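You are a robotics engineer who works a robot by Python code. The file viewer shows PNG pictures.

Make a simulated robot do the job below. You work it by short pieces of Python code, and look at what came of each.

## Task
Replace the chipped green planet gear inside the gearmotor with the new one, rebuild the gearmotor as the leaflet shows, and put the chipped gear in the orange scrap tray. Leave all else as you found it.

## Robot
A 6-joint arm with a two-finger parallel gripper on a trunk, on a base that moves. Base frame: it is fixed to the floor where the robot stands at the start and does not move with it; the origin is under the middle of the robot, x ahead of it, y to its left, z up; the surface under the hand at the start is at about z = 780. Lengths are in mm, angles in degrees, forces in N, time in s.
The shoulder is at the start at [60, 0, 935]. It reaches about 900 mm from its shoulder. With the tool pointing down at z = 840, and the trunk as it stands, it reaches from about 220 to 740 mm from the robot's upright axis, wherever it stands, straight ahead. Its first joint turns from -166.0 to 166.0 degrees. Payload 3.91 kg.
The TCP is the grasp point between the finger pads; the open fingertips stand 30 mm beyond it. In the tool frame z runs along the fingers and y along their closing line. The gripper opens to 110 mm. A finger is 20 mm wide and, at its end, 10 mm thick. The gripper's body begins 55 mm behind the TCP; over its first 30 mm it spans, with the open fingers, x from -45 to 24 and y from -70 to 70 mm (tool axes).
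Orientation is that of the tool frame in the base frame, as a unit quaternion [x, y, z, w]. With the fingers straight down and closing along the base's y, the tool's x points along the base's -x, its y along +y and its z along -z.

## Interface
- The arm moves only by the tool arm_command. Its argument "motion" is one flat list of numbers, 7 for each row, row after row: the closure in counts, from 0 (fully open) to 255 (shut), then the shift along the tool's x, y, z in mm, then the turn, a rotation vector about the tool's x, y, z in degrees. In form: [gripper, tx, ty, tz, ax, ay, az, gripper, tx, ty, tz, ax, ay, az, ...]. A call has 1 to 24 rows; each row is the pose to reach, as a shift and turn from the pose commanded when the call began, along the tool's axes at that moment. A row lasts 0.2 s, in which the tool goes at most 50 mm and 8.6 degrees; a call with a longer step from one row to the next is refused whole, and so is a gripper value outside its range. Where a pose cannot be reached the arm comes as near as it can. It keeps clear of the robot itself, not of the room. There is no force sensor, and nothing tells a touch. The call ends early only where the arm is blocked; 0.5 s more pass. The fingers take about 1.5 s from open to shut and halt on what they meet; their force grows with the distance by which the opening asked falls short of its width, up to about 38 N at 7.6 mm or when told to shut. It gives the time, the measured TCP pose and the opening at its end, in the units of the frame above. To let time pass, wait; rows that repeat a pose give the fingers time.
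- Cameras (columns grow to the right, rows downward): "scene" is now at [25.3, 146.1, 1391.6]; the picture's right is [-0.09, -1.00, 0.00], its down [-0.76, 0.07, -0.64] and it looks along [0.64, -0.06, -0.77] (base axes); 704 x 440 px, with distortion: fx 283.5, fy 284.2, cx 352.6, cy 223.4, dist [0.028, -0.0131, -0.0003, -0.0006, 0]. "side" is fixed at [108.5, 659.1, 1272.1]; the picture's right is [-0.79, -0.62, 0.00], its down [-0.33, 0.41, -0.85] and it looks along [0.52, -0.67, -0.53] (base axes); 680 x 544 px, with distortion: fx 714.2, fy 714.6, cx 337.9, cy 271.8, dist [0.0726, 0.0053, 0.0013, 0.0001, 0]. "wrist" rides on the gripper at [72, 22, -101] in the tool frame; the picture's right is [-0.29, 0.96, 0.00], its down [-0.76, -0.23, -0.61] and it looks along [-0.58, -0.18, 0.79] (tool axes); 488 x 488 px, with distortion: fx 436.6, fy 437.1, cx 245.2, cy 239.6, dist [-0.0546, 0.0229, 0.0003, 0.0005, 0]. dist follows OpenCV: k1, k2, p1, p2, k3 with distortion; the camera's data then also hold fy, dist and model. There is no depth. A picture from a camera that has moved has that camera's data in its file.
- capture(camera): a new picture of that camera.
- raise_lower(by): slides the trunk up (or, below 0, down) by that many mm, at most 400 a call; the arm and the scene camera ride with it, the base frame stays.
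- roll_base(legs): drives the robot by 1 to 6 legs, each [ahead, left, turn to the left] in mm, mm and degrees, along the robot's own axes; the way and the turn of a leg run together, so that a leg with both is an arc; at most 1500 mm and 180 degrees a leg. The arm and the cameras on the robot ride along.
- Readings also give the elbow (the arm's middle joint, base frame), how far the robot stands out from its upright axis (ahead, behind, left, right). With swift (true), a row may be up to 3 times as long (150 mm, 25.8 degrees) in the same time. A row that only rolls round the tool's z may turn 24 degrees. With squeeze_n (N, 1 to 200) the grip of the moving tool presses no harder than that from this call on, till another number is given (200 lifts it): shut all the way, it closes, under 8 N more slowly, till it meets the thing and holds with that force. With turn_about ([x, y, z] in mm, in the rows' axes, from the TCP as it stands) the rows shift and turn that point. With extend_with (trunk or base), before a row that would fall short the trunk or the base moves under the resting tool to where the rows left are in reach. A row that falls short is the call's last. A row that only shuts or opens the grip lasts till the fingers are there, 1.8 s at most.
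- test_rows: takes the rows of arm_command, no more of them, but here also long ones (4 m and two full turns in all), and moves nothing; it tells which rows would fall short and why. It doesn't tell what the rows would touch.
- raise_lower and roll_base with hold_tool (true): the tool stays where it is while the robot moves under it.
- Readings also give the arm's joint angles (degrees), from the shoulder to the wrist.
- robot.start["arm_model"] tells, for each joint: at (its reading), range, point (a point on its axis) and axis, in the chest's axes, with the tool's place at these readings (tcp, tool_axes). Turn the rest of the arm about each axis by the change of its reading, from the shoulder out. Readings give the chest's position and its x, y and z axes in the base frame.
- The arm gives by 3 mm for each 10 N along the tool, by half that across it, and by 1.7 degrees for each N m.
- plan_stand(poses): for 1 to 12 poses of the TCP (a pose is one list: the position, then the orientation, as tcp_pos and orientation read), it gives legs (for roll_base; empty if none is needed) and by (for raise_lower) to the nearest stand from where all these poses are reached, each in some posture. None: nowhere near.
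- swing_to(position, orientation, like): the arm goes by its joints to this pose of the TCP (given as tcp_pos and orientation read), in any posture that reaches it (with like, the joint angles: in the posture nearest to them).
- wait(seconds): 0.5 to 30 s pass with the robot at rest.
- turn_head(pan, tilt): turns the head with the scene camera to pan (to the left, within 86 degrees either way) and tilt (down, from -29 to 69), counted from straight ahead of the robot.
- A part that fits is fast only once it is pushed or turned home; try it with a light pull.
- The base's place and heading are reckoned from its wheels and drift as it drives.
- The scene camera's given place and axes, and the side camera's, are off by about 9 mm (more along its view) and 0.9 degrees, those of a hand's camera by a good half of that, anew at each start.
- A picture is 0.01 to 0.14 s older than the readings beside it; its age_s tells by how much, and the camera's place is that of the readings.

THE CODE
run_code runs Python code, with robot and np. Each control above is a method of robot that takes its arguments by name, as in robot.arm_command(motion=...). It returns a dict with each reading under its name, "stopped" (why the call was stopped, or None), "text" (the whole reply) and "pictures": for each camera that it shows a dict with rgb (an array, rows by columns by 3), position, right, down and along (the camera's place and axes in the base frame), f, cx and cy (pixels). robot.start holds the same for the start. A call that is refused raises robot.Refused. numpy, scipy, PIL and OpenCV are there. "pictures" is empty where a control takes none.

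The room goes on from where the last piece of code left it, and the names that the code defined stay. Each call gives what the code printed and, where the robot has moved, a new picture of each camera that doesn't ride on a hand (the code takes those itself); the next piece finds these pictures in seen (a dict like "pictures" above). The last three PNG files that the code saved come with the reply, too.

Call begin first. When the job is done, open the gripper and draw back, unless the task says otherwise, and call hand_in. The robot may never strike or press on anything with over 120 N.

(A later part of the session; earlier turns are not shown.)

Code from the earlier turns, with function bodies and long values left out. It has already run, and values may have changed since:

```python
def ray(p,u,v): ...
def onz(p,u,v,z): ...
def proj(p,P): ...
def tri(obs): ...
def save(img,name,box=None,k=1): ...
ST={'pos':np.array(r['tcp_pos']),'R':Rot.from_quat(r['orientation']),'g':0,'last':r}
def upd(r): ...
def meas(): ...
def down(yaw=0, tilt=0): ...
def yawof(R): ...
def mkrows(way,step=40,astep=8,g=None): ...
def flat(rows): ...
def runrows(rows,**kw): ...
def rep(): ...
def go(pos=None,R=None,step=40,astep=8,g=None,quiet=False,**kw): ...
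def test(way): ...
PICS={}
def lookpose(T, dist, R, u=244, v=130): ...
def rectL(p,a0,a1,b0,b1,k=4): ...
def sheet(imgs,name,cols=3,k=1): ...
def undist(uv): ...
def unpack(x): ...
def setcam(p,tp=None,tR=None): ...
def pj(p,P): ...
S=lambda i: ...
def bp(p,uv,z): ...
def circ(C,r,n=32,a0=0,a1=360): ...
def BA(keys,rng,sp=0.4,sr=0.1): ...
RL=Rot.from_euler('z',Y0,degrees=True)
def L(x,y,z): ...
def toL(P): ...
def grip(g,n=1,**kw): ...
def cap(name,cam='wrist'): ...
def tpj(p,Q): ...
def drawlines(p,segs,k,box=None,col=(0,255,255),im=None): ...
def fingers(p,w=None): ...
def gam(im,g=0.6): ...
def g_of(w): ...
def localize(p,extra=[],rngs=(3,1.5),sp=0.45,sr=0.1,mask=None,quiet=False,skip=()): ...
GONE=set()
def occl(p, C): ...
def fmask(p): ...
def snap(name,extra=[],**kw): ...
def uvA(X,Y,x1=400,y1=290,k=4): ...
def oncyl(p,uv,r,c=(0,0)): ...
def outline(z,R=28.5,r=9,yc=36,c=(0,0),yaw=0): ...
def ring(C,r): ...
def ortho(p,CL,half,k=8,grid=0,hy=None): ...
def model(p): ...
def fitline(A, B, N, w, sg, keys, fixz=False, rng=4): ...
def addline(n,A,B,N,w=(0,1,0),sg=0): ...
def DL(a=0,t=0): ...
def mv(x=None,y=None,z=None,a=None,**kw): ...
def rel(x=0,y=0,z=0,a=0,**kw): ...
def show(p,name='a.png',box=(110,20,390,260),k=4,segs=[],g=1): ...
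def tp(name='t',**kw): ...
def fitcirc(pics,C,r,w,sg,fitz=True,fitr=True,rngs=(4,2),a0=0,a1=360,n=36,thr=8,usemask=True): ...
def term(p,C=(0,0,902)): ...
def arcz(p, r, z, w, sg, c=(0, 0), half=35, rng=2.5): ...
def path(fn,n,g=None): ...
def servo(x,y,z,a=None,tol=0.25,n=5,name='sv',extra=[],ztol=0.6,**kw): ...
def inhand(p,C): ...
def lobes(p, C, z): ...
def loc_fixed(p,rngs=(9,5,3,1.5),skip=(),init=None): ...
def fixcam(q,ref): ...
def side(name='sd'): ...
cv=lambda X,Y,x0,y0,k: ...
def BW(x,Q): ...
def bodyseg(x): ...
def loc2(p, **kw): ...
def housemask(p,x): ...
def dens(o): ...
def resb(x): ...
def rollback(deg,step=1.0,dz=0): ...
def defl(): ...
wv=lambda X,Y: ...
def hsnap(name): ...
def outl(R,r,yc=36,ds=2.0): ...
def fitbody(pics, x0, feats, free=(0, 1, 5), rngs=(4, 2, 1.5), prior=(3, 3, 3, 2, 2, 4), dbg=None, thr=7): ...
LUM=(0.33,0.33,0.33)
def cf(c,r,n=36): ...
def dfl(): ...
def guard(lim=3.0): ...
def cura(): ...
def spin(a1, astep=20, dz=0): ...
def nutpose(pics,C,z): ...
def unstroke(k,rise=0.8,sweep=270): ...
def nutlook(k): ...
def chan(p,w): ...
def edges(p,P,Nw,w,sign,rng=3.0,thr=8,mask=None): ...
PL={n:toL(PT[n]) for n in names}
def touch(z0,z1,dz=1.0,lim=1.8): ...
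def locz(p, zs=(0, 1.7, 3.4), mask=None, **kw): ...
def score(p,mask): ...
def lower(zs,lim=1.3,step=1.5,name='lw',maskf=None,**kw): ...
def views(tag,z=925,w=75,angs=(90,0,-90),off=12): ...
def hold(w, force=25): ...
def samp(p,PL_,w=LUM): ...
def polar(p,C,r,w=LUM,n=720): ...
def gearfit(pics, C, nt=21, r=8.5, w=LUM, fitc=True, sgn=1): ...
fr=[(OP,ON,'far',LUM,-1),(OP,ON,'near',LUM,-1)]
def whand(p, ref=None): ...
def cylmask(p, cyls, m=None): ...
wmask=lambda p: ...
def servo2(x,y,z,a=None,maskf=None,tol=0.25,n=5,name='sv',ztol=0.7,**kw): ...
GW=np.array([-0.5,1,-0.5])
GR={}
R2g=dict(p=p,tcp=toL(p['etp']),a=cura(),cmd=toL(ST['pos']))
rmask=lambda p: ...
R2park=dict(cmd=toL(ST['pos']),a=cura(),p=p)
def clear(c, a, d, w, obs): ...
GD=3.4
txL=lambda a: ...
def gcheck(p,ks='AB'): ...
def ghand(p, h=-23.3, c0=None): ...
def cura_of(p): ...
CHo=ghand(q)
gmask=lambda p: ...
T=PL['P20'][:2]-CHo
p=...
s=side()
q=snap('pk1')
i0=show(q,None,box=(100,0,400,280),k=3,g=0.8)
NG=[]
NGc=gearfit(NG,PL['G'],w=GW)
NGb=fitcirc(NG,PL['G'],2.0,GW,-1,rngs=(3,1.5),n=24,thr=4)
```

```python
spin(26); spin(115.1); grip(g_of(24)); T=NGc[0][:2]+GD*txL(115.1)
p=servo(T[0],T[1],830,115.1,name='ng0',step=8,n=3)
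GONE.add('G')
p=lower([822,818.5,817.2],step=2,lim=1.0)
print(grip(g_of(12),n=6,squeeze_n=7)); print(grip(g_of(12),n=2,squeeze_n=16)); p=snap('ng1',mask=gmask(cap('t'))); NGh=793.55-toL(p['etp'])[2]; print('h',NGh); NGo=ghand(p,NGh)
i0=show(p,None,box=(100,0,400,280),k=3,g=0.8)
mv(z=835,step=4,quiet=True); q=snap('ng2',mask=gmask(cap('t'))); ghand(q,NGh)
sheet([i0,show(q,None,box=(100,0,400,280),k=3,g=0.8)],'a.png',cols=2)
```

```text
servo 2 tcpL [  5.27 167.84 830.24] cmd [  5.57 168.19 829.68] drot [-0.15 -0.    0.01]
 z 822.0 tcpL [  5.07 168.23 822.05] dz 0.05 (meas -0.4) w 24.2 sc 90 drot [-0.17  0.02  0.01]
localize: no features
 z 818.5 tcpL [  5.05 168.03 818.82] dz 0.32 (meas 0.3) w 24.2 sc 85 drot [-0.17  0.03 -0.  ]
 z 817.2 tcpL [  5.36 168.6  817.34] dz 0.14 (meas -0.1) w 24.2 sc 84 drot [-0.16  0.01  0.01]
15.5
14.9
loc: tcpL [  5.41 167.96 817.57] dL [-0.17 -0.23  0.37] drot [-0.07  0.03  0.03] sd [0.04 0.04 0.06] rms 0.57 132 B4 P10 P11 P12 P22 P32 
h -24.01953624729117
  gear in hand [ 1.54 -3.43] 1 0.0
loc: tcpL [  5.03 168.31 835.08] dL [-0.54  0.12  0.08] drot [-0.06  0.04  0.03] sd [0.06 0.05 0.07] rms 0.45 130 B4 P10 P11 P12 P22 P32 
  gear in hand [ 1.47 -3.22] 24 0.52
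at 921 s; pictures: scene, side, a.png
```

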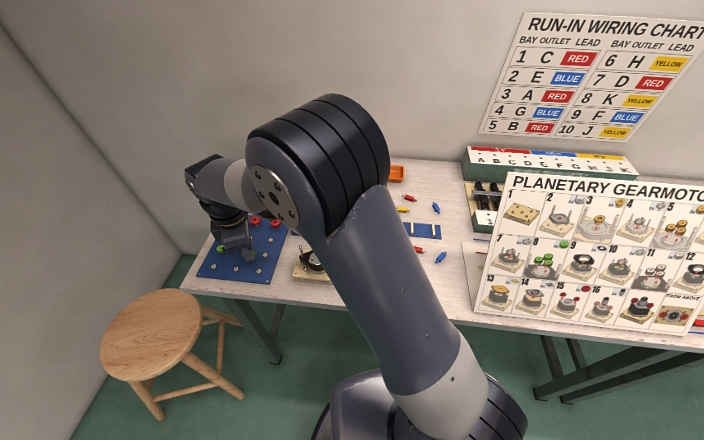

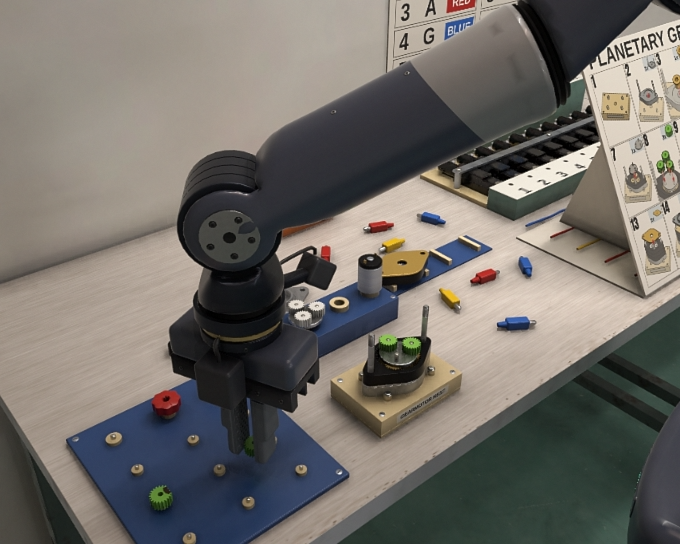

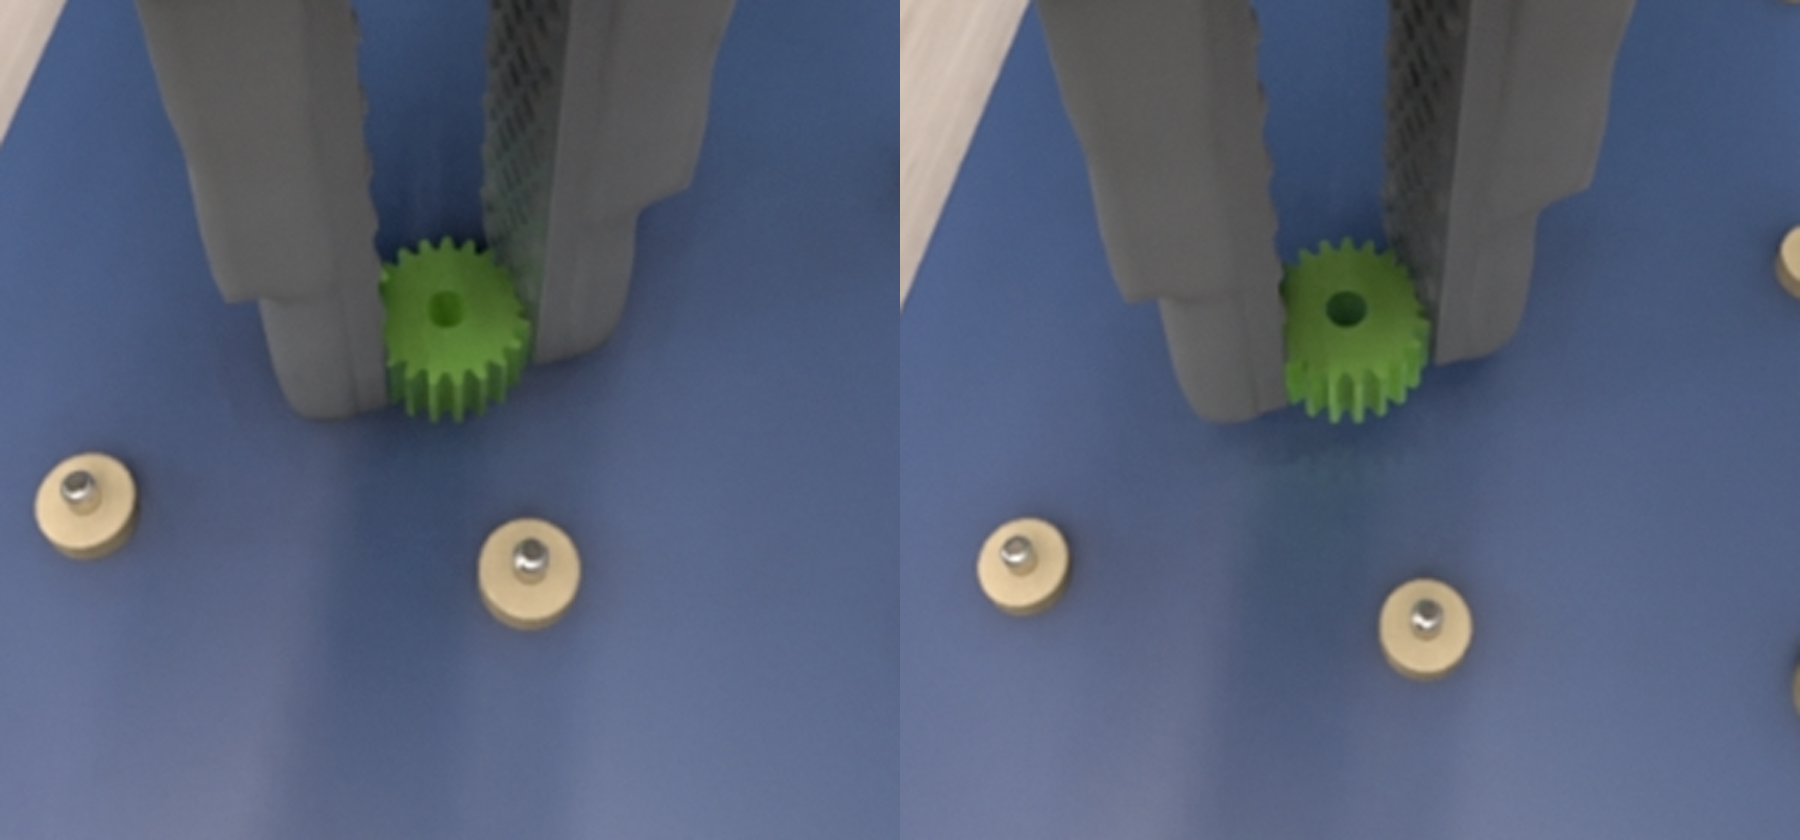

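```python
mv(z=912,step=15,quiet=True); PV=[]
for a in (116,26,-64):
    u=txL(a)
    if a==116: mv(-9.7+8*u[0],11+8*u[1],912,a,step=25,quiet=True)
    else: spin(a); mv(-9.7+8*u[0],11+8*u[1],912,quiet=True)
    upd(robot.wait(seconds=0.5)); q=cap('pv_%d'%a); localize(q,mask=gmask(q)); PV.append(q)
for k in 'AB': GR[k]=gearfit(PV,GR[k][0],w=GW); print(k,GR[k])
A_,B_=GR['A'][0][:2],GR['B'][0][:2]; m=(A_+B_)/2; d=A_-B_; Cp=m+np.array([-d[1],d[0]])*np.sqrt(3)/2; print('side',np.hypot(*d),'pin from A,B',Cp)
sheet([gam(ortho(q,(Cp[0],Cp[1],z),7,40,grid=2),0.8) for z in (839.5,831.3) for q in PV],'a.png',cols=3)
```

```text
loc: tcpL [-13.02  17.84 911.65] dL [ 0.19 -0.35 -0.35] drot [0.06 0.01 0.18] sd [0.17 0.16 0.22] rms 0.36 97 K2 N1 P11 P12 n-x n+x n+y 
loc: tcpL [ -3.07  14.5  911.64] dL [-0.56 -0.   -0.36] drot [-0.01 -0.08  0.16] sd [0.12 0.12 0.11] rms 0.43 134 B4 K4 N2 N4 P12 P22 n-x n+x n+y n-y r 
loc: tcpL [ -6.89   4.5  912.25] dL [-0.7   0.69  0.25] drot [0.04 0.04 0.14] sd [0.16 0.18 0.18] rms 0.35 69 C3 K4 N1 n-x n+x 
A (array([ 11.78,   2.79, 840.5 ]), np.float64(5.700081640541973), np.float64(0.9554746407661101))
B (array([ -6.38, -11.36, 840.5 ]), np.float64(13.530006172436833), np.float64(0.9629642902629666))
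side 23.02420383608287 pin from A,B [-9.55 11.45]
at 931 s; pictures: scene, side, a.png
```

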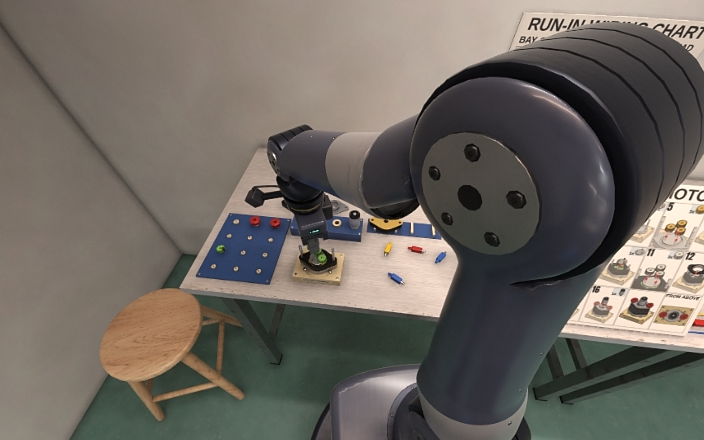

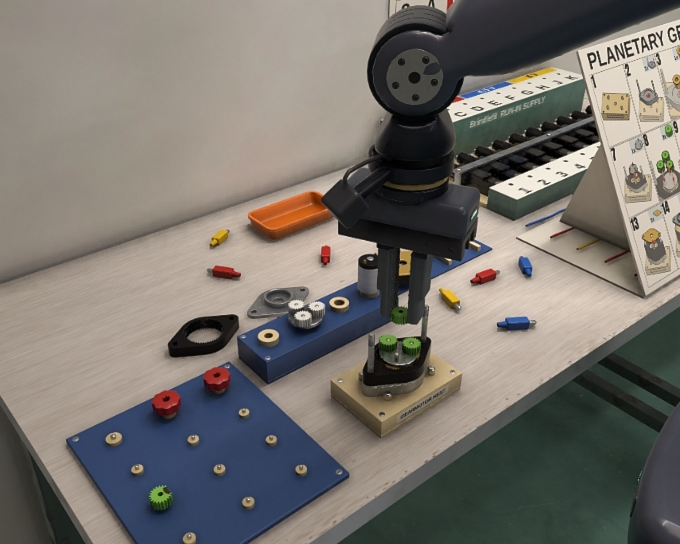

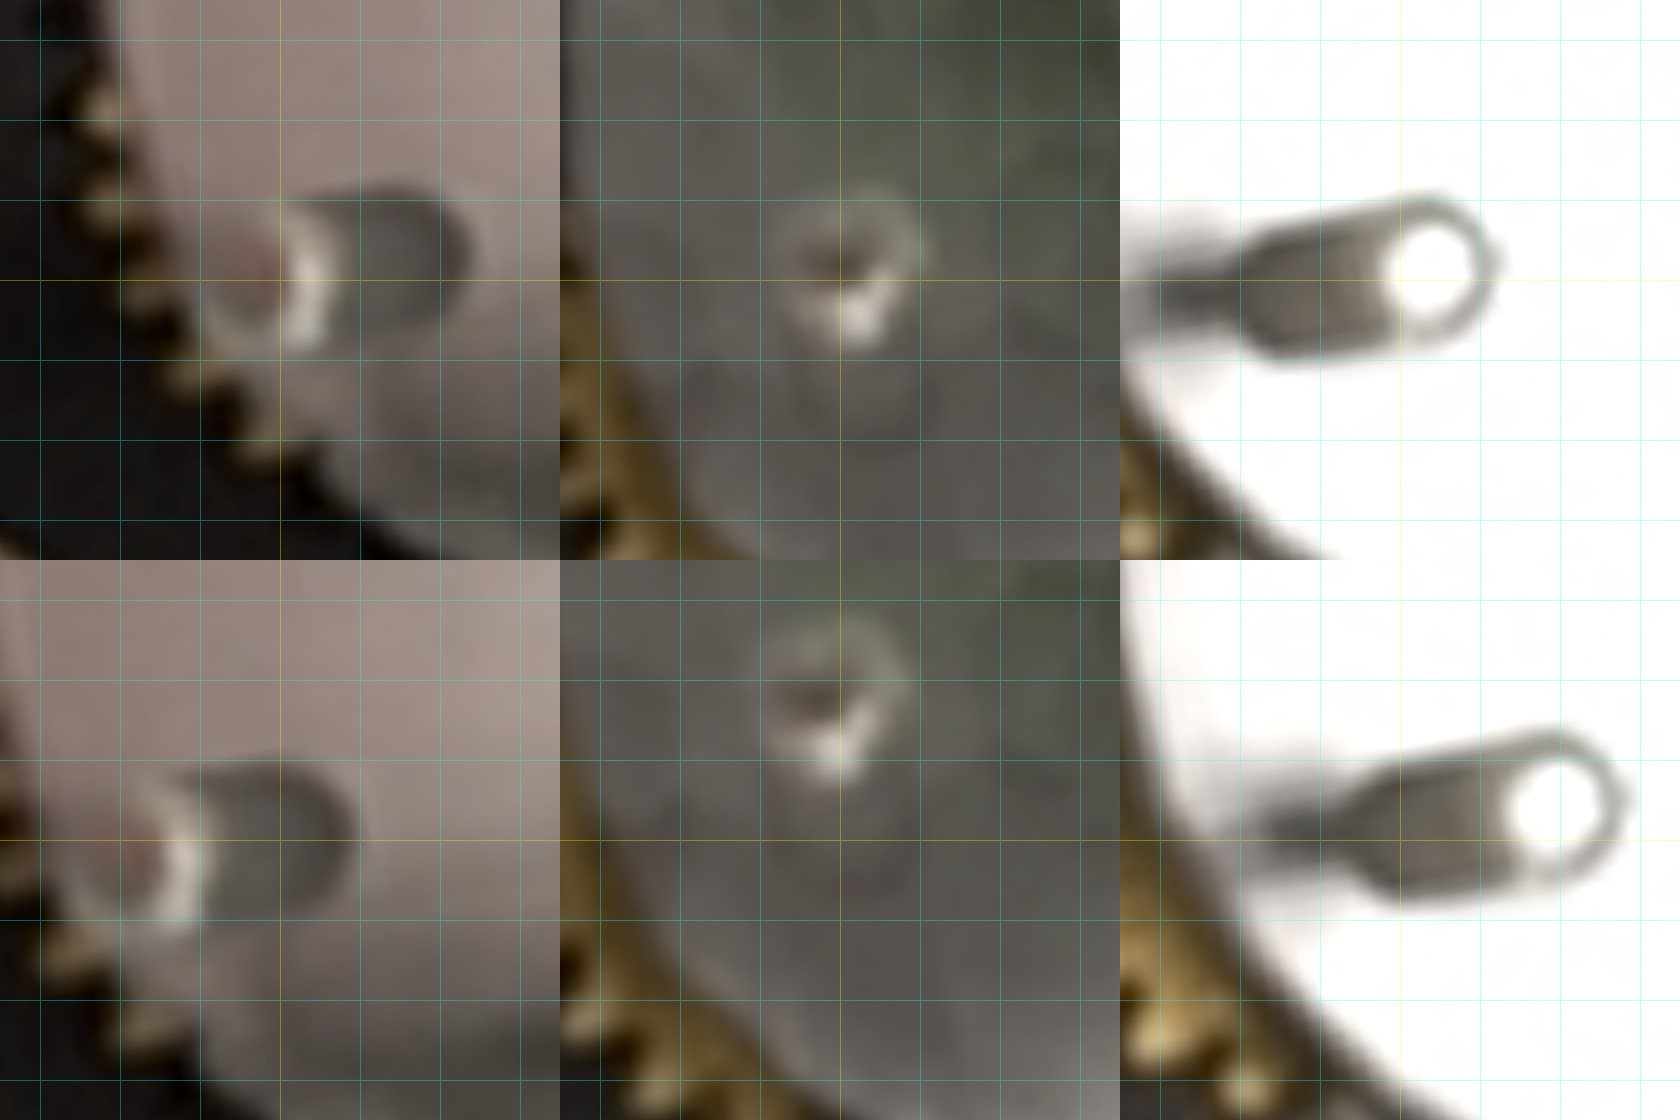

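```python
PIN=np.array([-9.38,11.42]); spin(26); spin(114.5); o=ghand(cap('t'),NGh); T=PIN-np.array([1.44,-3.23]); print(T)
p=servo2(T[0],T[1],904,maskf=gmask,n=3)
p=lower([895,885],step=2.5,maskf=gmask,lim=1.0); gcheck(p)
p=servo2(T[0],T[1],876.5,maskf=gmask,step=2.5,tol=0.3); gcheck(p); ghand(p,NGh)
for z in (874.5,873,871.5):
    p=lower([z],maskf=gmask,lim=0.8); o=ghand(p,NGh); d=gcheck(p)
    if toL(p['etp'])[2]-z>0.6 or d>1.2: break
show(p,'a.png',box=(100,0,400,280),k=4,g=0.8)
s=side(); save(gam(s['rgb'][290:400,340:450],0.7),'b.png',None,8)
```

```text
gear in hand [ 1.42 -3.56] 19 0.73
[-10.82  14.65]
servo 1 tcpL [-10.75  14.58 904.15] cmd [-11.32  14.45 904.28] drot [-0.12  0.04 -0.  ]
 z 895.0 tcpL [-10.47  14.57 894.78] dz -0.22 (meas 0.6) w 14.9 sc 88 drot [-0.09  0.04  0.02]
 z 885.0 tcpL [-10.59  14.71 885.41] dz 0.41 (meas 0.5) w 14.9 sc 79 drot [-0.06  0.04 -0.  ]
     A d[ 0.02 -0.12] ph5.8 B d[ 0.04 -0.12] ph13.6
servo 1 tcpL [-10.82  14.41 876.46] cmd [-11.25  14.64 876.25] drot [-0.09  0.05  0.01]
     A d[ 0.07 -0.01] ph5.8 B d[ 0.09 -0.04] ph13.6
  gear in hand [ 1.2  -3.38] 24 0.46
 z 874.5 tcpL [-11.06  14.54 874.06] dz -0.44 (meas -1.6) w 14.9 sc 69 drot [-0.1   0.06 -0.  ]
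  gear in hand [ 1.21 -3.39] 24 0.5
     A d[ 0.02 -0.08] ph5.7 B d[ 0.06 -0.09] ph13.7
 z 873.0 tcpL [-10.74  14.29 872.5 ] dz -0.50 (meas 0.8) w 14.9 sc 64 drot [-0.07  0.04  0.  ]
  gear in hand [ 1.52 -3.31] 23 0.59
     A d[ 0.04 -0.09] ph5.8 B d[ 0.05 -0.11] ph13.6
 z 871.5 tcpL [-11.42  14.88 871.02] dz -0.48 (meas -0.4) w 14.9 sc 66 drot [-0.07  0.06  0.  ]
  gear in hand [ 1.47 -3.37] 24 0.46
     A d[-0.6   0.28] ph6.1 B d[-0.5   0.04] ph13.8
at 945 s; pictures: scene, side, a.png, b.png
```

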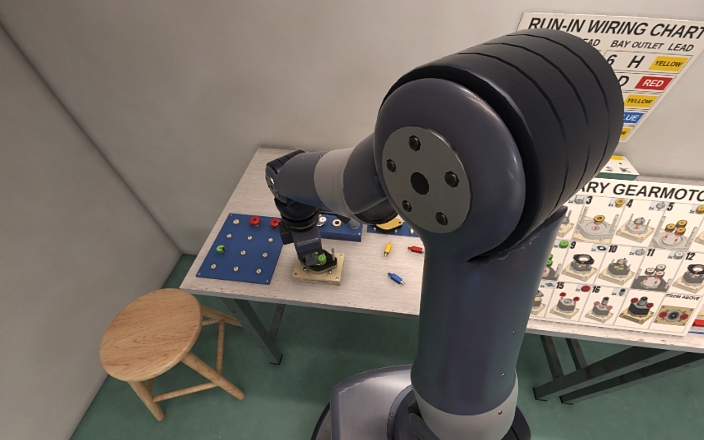

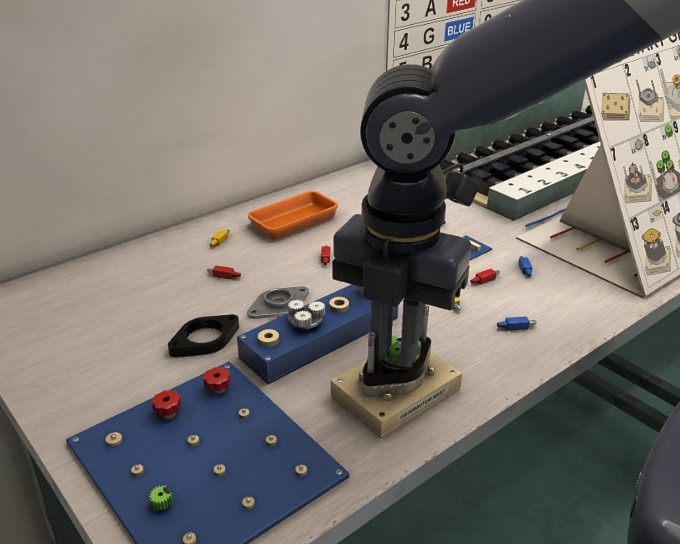

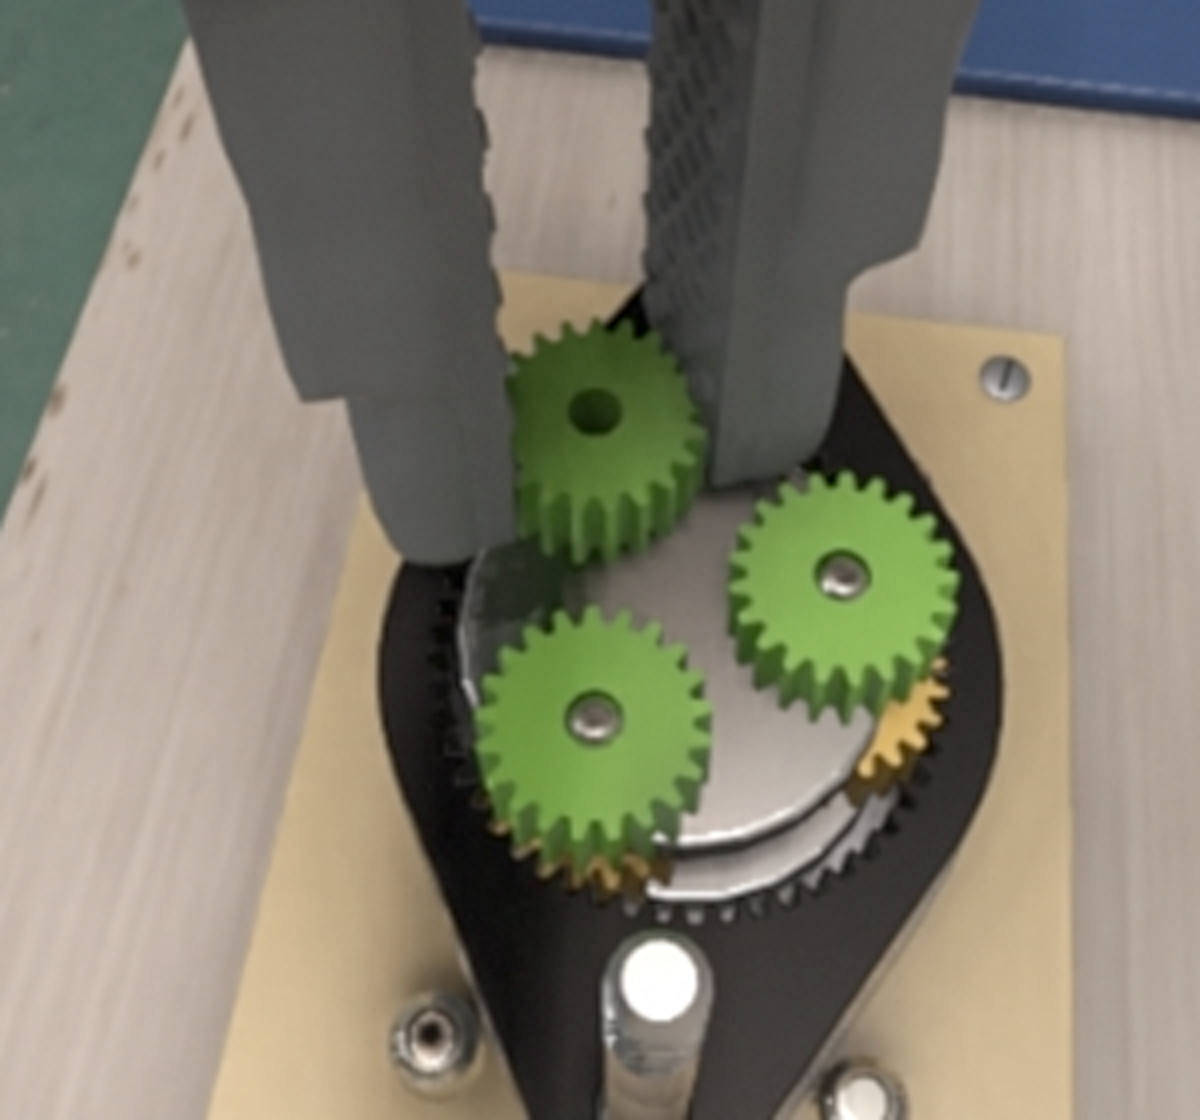

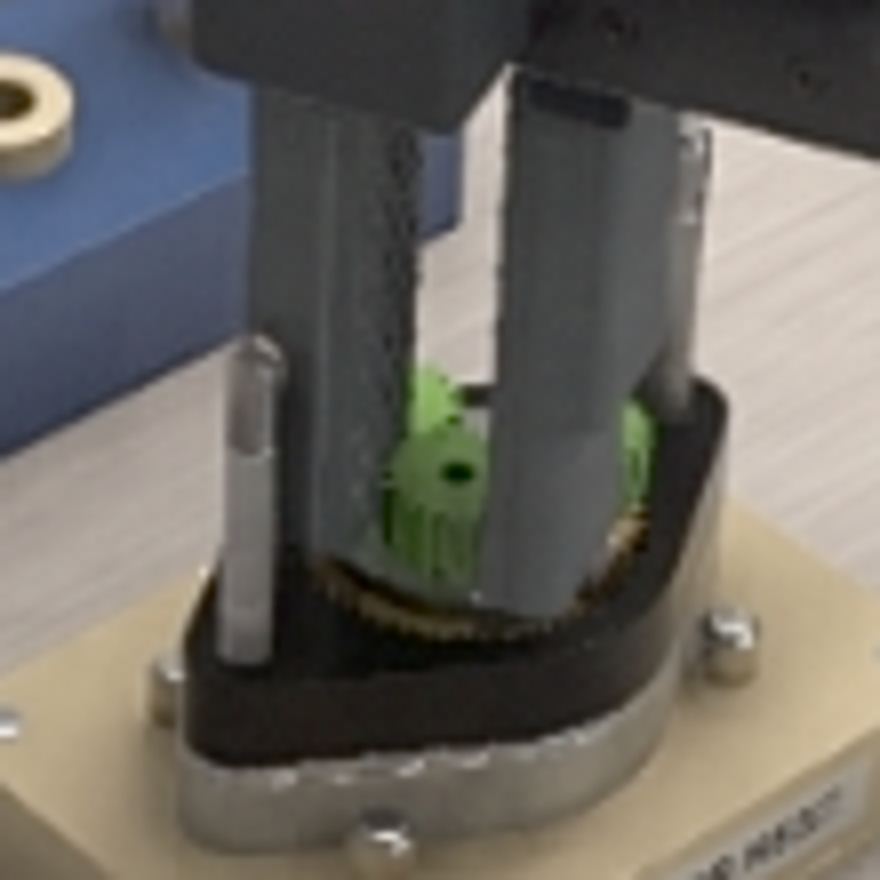

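```python
def gcen(p):
    o={k:gearfit([p],GRn[k],w=GW)[0] for k in 'AB'}; A_,B_=o['A'][:2],o['B'][:2]; d=A_-B_; cen=(A_+B_)/2+np.array([-d[1],d[0]])/np.sqrt(12)
    for k in 'AB': GRn[k]=o[k]
    print('    carrier centre',cen,'ang %.1f'%np.degrees(np.arctan2(*(A_-cen)[::-1]))); return cen
GRn={k:GR[k][0]+[-0.5,0.2,0] for k in 'AB'}; gcen(p)
rel(0.6,-0.4,-2.5,step=1,quiet=True); p=lower([868],maskf=gmask); gcen(p)
rel(0.5,-0.3,-1,step=1,quiet=True); p=lower([866],maskf=gmask); gcen(p); ghand(p,NGh)
p=lower([864.8],maskf=gmask); gcen(p); ghand(p,NGh)
show(p,'a.png',box=(100,0,400,280),k=4,g=0.8)
```

```text
carrier centre [-2.    1.09] ang 8.5
 z 868.0 tcpL [-10.24  14.31 867.16] dz -0.84 (meas -1.0) w 14.9 sc 62 drot [-0.08  0.03 -0.  ]
    carrier centre [-1.34  0.77] ang 7.6
 z 866.0 tcpL [ -9.95  13.82 865.73] dz -0.27 (meas 0.7) w 14.9 sc 62 drot [-0.07  0.06 -0.01]
    carrier centre [-0.98  0.33] ang 8.0
  gear in hand [ 1.35 -3.27] 22 0.87
 z 864.8 tcpL [ -9.74  14.5  864.77] dz -0.03 (meas -1.1) w 14.9 sc 58 drot [-0.07  0.04  0.01]
    carrier centre [-0.89  0.56] ang 7.2
  gear in hand [ 1.68 -3.33] 20 0.74
at 950 s; pictures: scene, side, a.png
```

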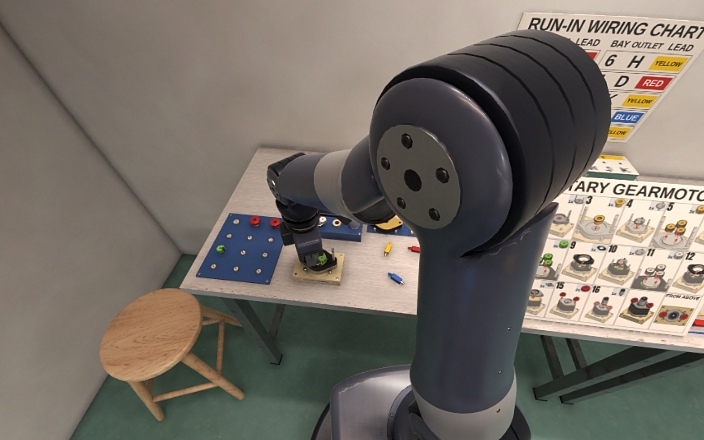

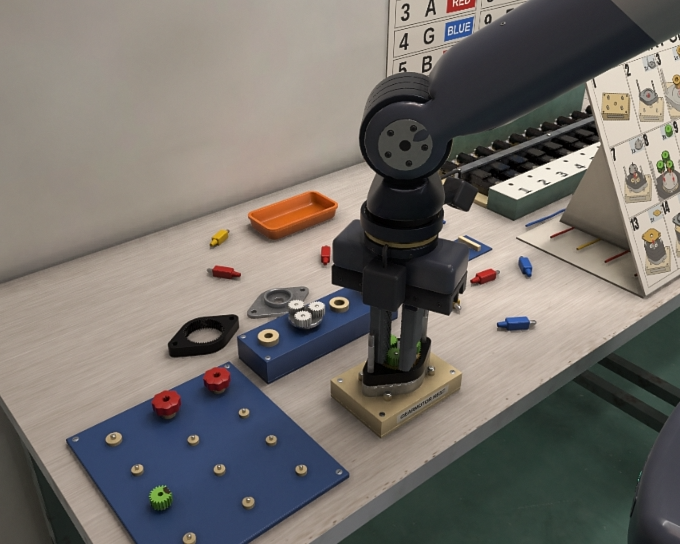

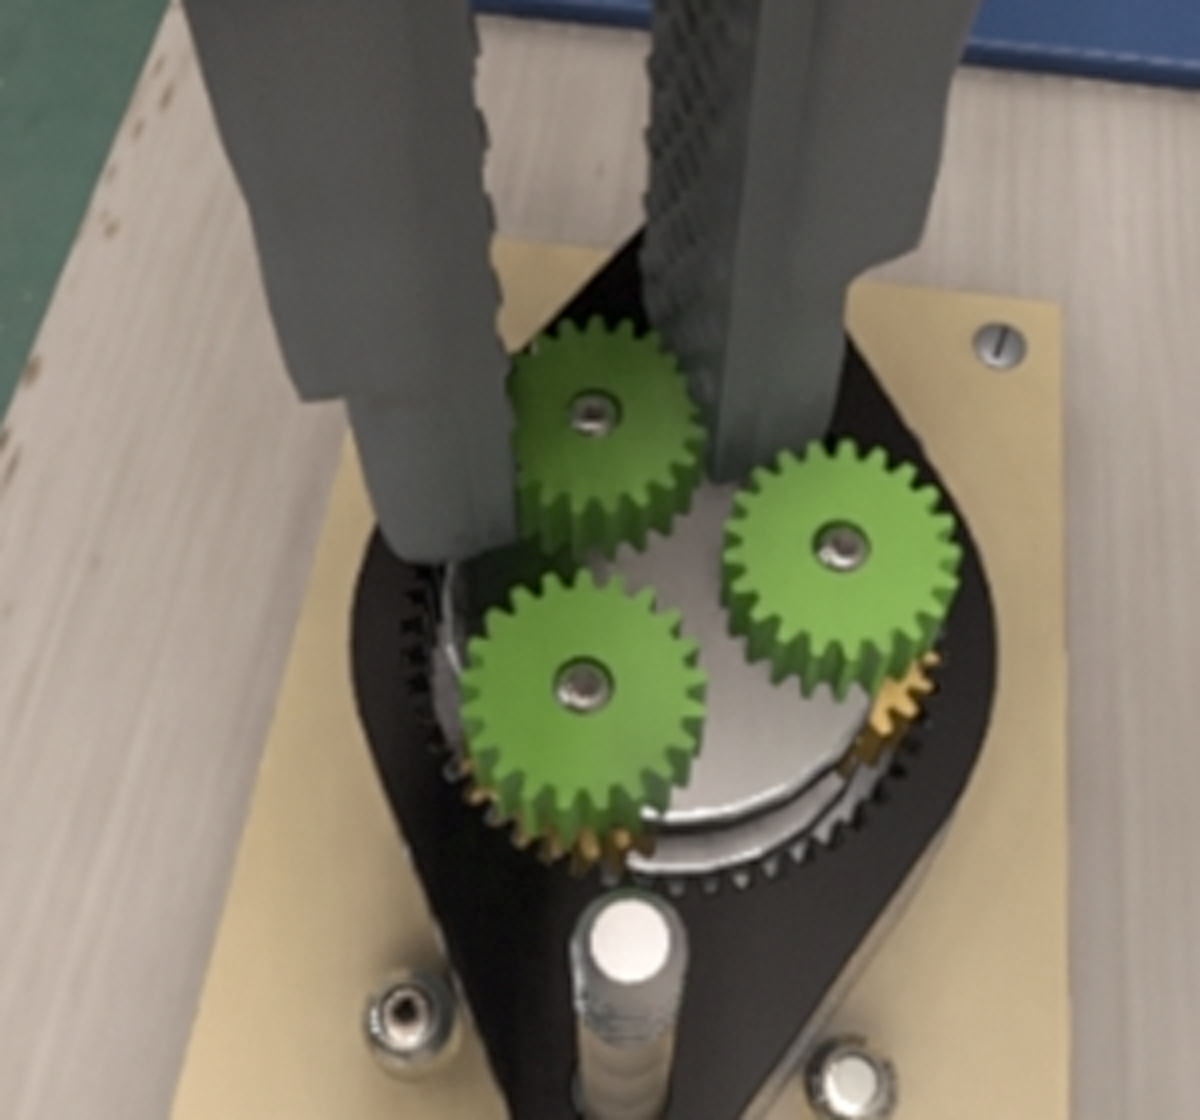

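```python
print(grip(g_of(21),n=2)); p=snap('ng_rel',quiet=True); gcen(p)
mv(z=877,step=2,quiet=True); p=snap('ng_up',quiet=True); gcen(p); mv(z=908,step=4,quiet=True)
G2v=views('g2',z=908,w=80,angs=(180,90,0,-90),off=14)
GRn['C']=np.array([-8.5,11.2,840.5])
for k in 'ABC':
    GR[k]=gearfit(G2v,GRn[k],w=GW); print(k,GR[k],fitcirc(G2v,GR[k][0],2.05,GW,-1,rngs=(3,1.5),n=24)[0])
print('carrier',np.mean([GR[k][0] for k in 'ABC'],0))
R1=fitbody(G2v,[-0.36,0.2,827.4,0,0,1.0],fr[:1],free=(0,1,2,5))
sheet([gam(ortho(q,(0,0,840.5),28,12),0.8) for q in G2v],'a.png',cols=2)
sheet([gam(ortho(q,(0,y,870.5),6,30,grid=2),0.8) for y in (35.7,-35.7) for q in G2v],'b.png',cols=4)
```

```text
20.9
    carrier centre [-0.84  0.43] ang 7.2
    carrier centre [-0.89  0.38] ang 7.2
A (array([ 12.01,   2.18, 840.5 ]), np.float64(4.800683653513239), np.float64(0.9739192142486407)) [ 12.02   2.14 840.75   2.05]
B (array([ -6.04, -11.47, 840.5 ]), np.float64(12.645419960942228), np.float64(0.9767943739479955)) [ -6.08 -11.48 840.67   2.01]
C (array([ -8.98,  10.98, 840.5 ]), np.float64(12.177677599491314), np.float64(0.9758103370557998)) [ -8.94  10.98 840.6    2.01]
carrier [ -1.     0.57 840.5 ]
fit [ -0.4    0.32 827.48   0.     0.     0.83] n 203 rms 0.53 sd [0.02 0.04 0.05 0.09]
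at 967 s; pictures: scene, side, a.png, b.png
```

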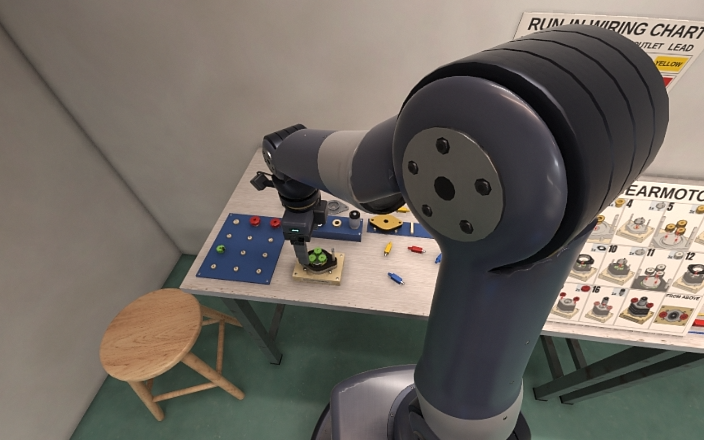

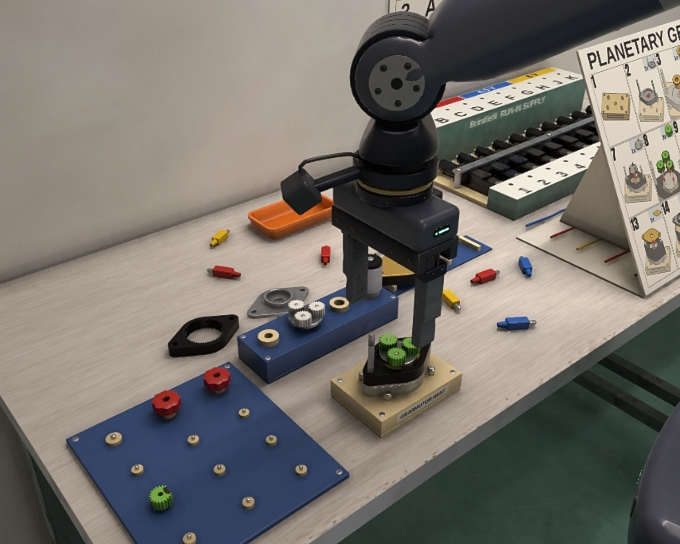

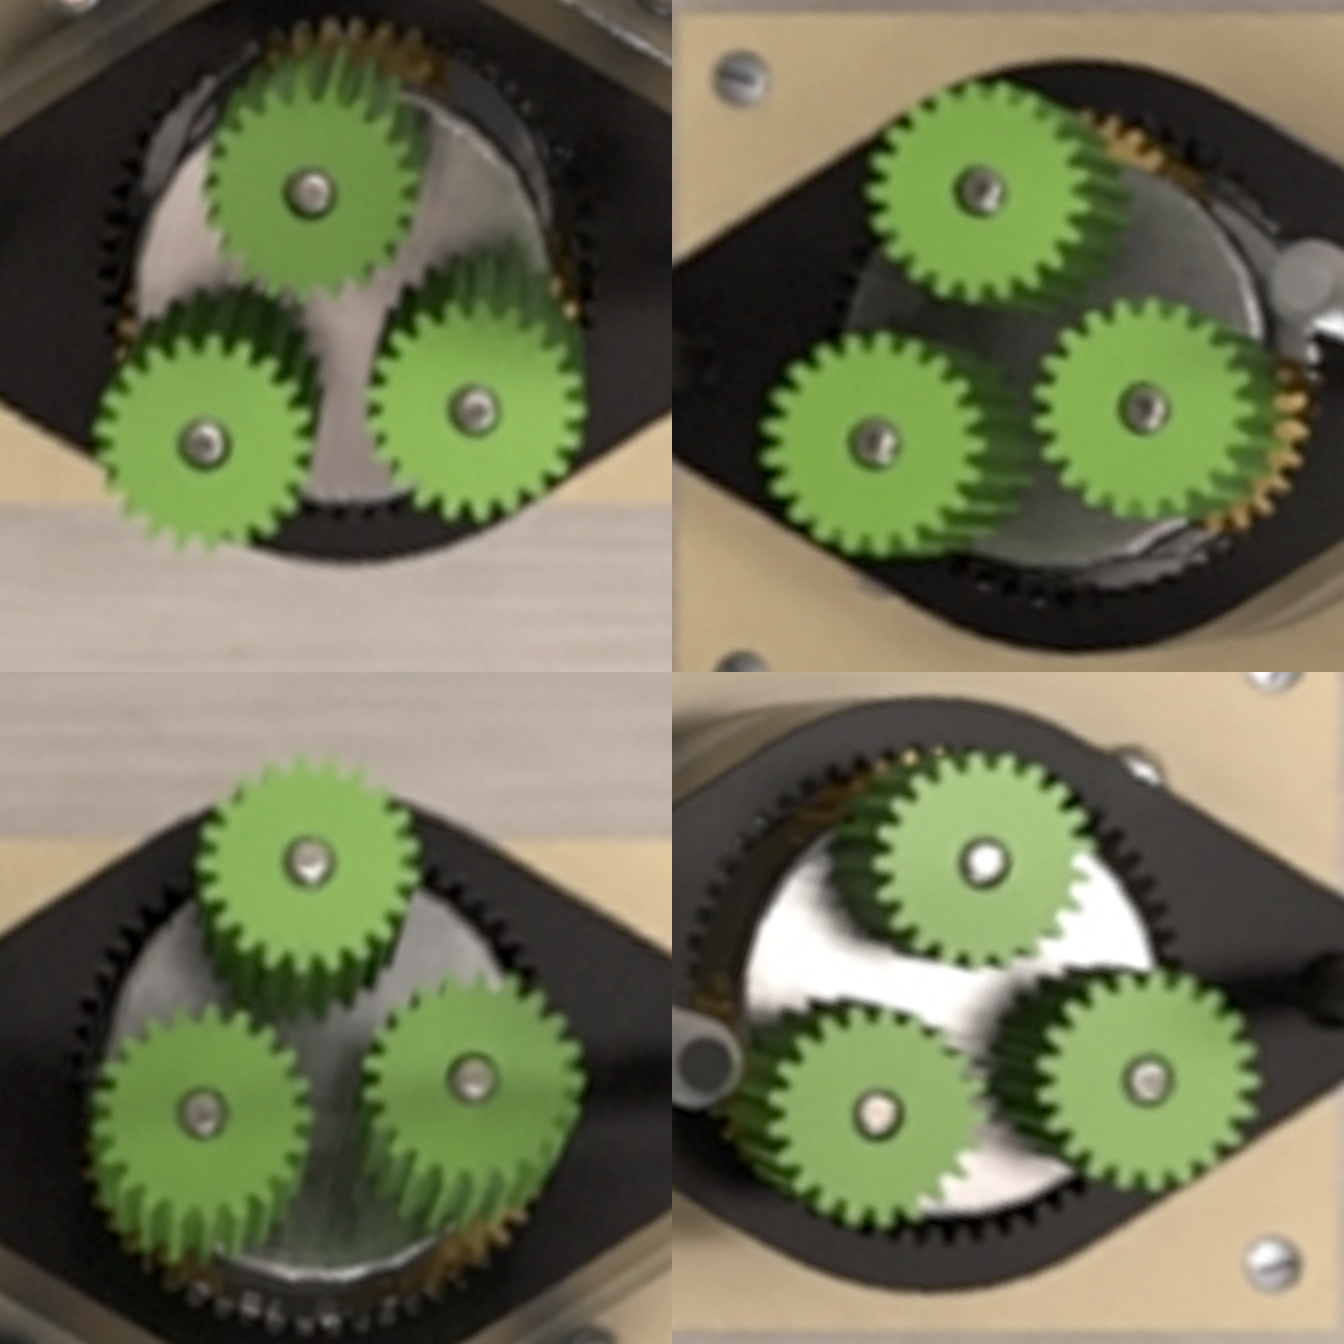

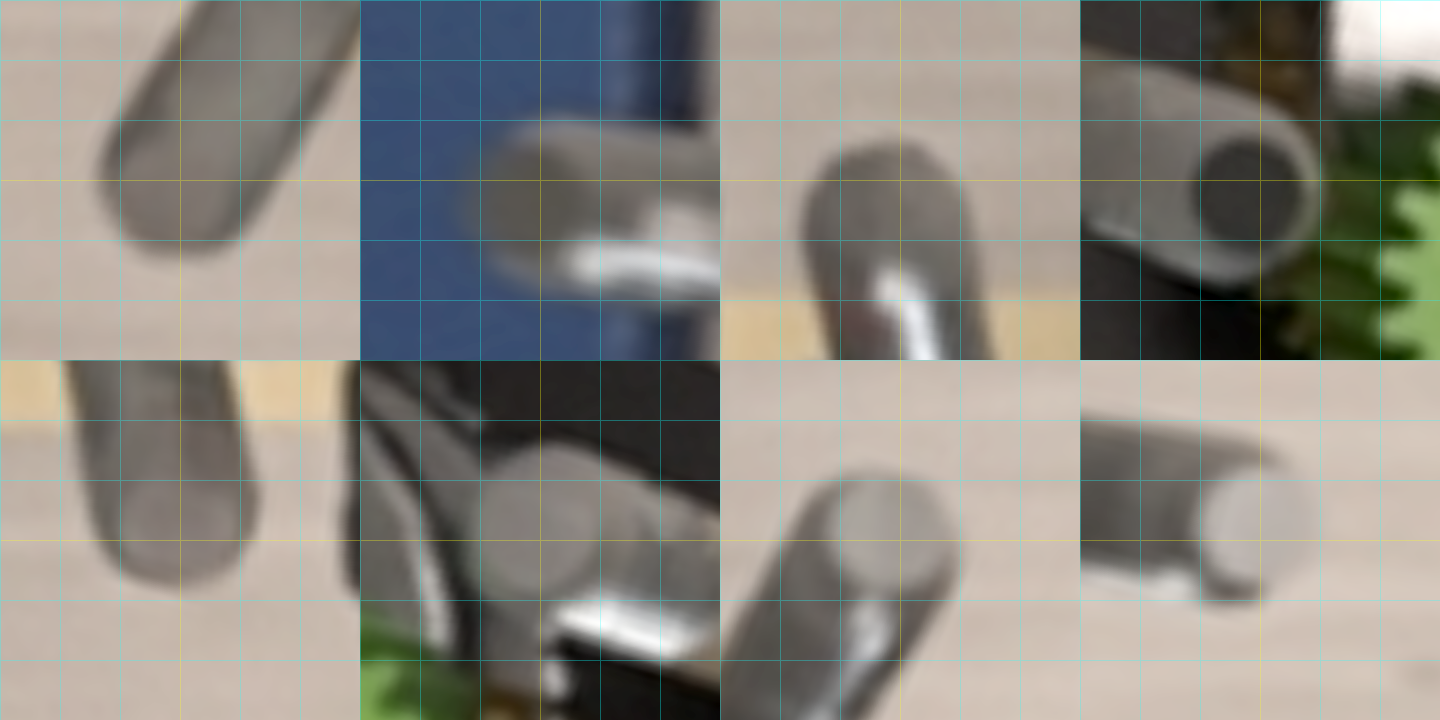

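```python
spin(0); spin(R2park['a']); grip(g_of(66)); c=R2park['cmd']
mv(c[0],c[1],912,step=25,quiet=True); mv(z=835,step=20,quiet=True); mv(z=c[2],step=4,quiet=True); upd(robot.wait(seconds=0.5)); p=cap('r2_re'); defl()
def rhand(p,h,feats=None,x0=None,free=(0,1,5),dbg=None):
    # body pose relative to the TCP (L axes, yaw relative to a-90), picture only
    q=dict(p); setcam(q,p['cpos'],p['cR']); c=toL(p['cpos']); a=cura_of(p)
    x=fitbody([q],[c[0],c[1],c[2]+h,0,0,a-90] if x0 is None else np.r_[c,0,0,a-90]+x0,feats or fr[:1],free=free,dbg=dbg,rngs=(6,3,1.5)); o=x-np.r_[c,0,0,a-90]; print('   rel',o); return o
rhand(R2g['p'],-21.45); rhand(PICS['r2_tb'],-21.45); rhand(R2park['p'],-21.45); rhand(p,-21.45,dbg='a.png')
```

```text
defl L [ 0.08  0.54 -0.6 ] rot [-0.27  0.21 -0.01]
fit [ -0.14   0.42 841.05   0.     0.     0.54] n 54 rms 0.49 sd [0.04 0.07 0.1 ]
   rel [ -0.19  -0.32 -21.45   0.     0.    -0.57]
fit [199.77 104.65 813.55   0.     0.     0.47] n 58 rms 0.44 sd [0.04 0.07 0.09]
   rel [ -0.23  -0.35 -21.45   0.     0.    -0.64]
fit [199.12 103.64 793.45   0.     0.    -0.41] n 72 rms 0.69 sd [0.04 0.07 0.1 ]
   rel [ -0.88  -1.36 -21.45   0.     0.    -1.52]
fit [199.01 103.27 793.45   0.     0.    -0.71] n 70 rms 0.80 sd [0.04 0.08 0.1 ]
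   rel [ -0.99  -1.73 -21.45   0.     0.    -1.82]
at 977 s; pictures: scene, side, a.png
```

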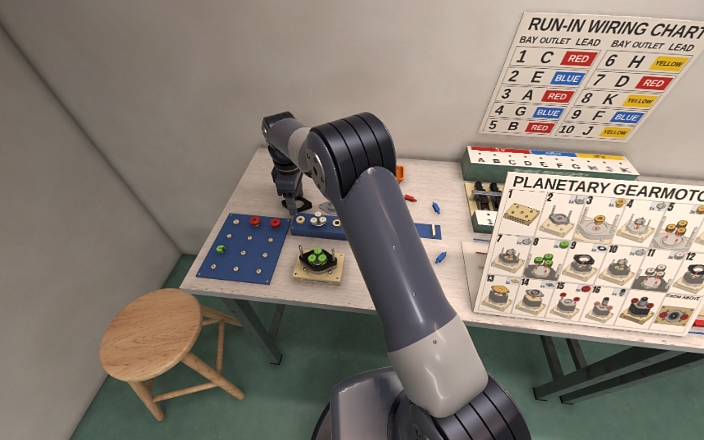

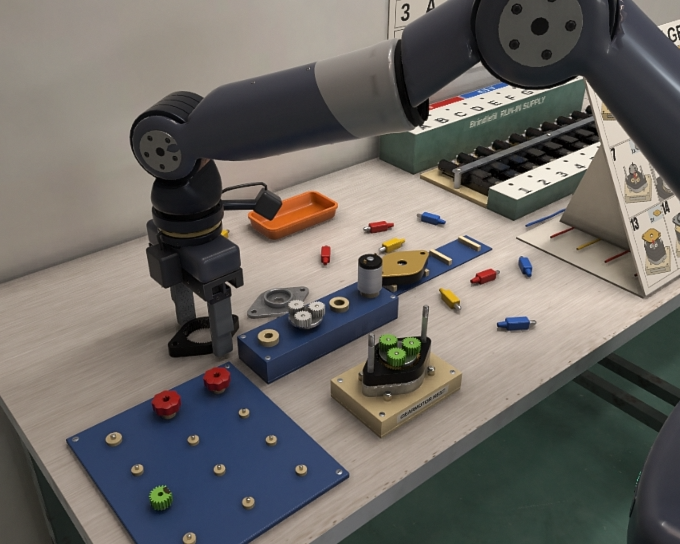

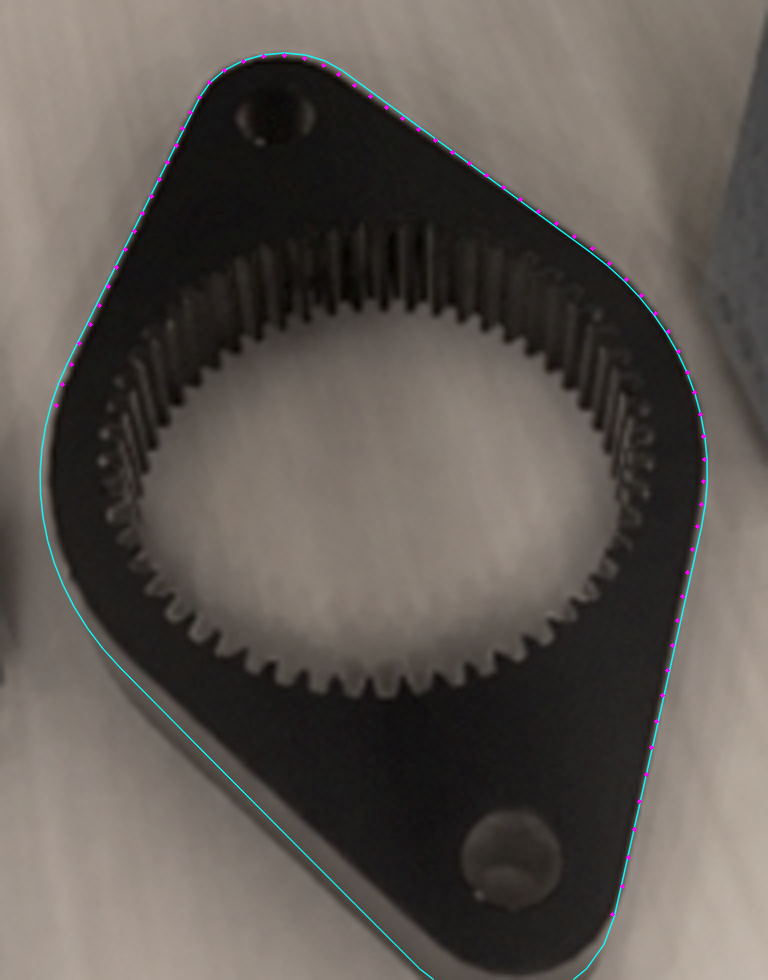

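```python
def hole(y,r=3.5):
    P,N=circ(np.array([0,y,0.]),r,24); return P,N
frh=list(fr)+[(*hole(-35.8),'all',LUM,-1),(*hole(35.8),'all',LUM,-1)]
frh=[fr[0],fr[1],(*hole(-35.8),'all',LUM,-1)]
for q in (R2g['p'],PICS['r2_tb'],PICS['r2_up'],R2park['p'],p):
    rhand(q,-21.45,frh,free=(0,1,2,5),dbg='a.png' if q is p else ('b.png' if q is PICS['r2_tb'] else None))
```

```text
fit [ -0.08   0.65 840.85   0.     0.     0.71] n 79 rms 0.52 sd [0.03 0.06 0.1  0.08]
   rel [ -0.13  -0.08 -21.65   0.     0.    -0.4 ]
fit [199.9  105.05 813.16   0.     0.     0.74] n 82 rms 0.52 sd [0.03 0.06 0.1  0.07]
   rel [ -0.1    0.05 -21.84   0.     0.    -0.37]
fit [ -0.05   0.7  896.23   0.     0.     0.67] n 85 rms 0.56 sd [0.03 0.06 0.1  0.07]
   rel [ -0.1   -0.04 -21.77   0.     0.    -0.44]
fit [199.57 105.04 791.86   0.     0.     0.68] n 103 rms 0.67 sd [0.03 0.06 0.1  0.08]
   rel [ -0.43   0.04 -23.04   0.     0.    -0.43]
fit [199.67 105.11 791.46   0.     0.     0.52] n 103 rms 0.59 sd [0.03 0.06 0.09 0.08]
   rel [ -0.33   0.11 -23.44   0.     0.    -0.58]
at 977 s; pictures: b.png, a.png
```

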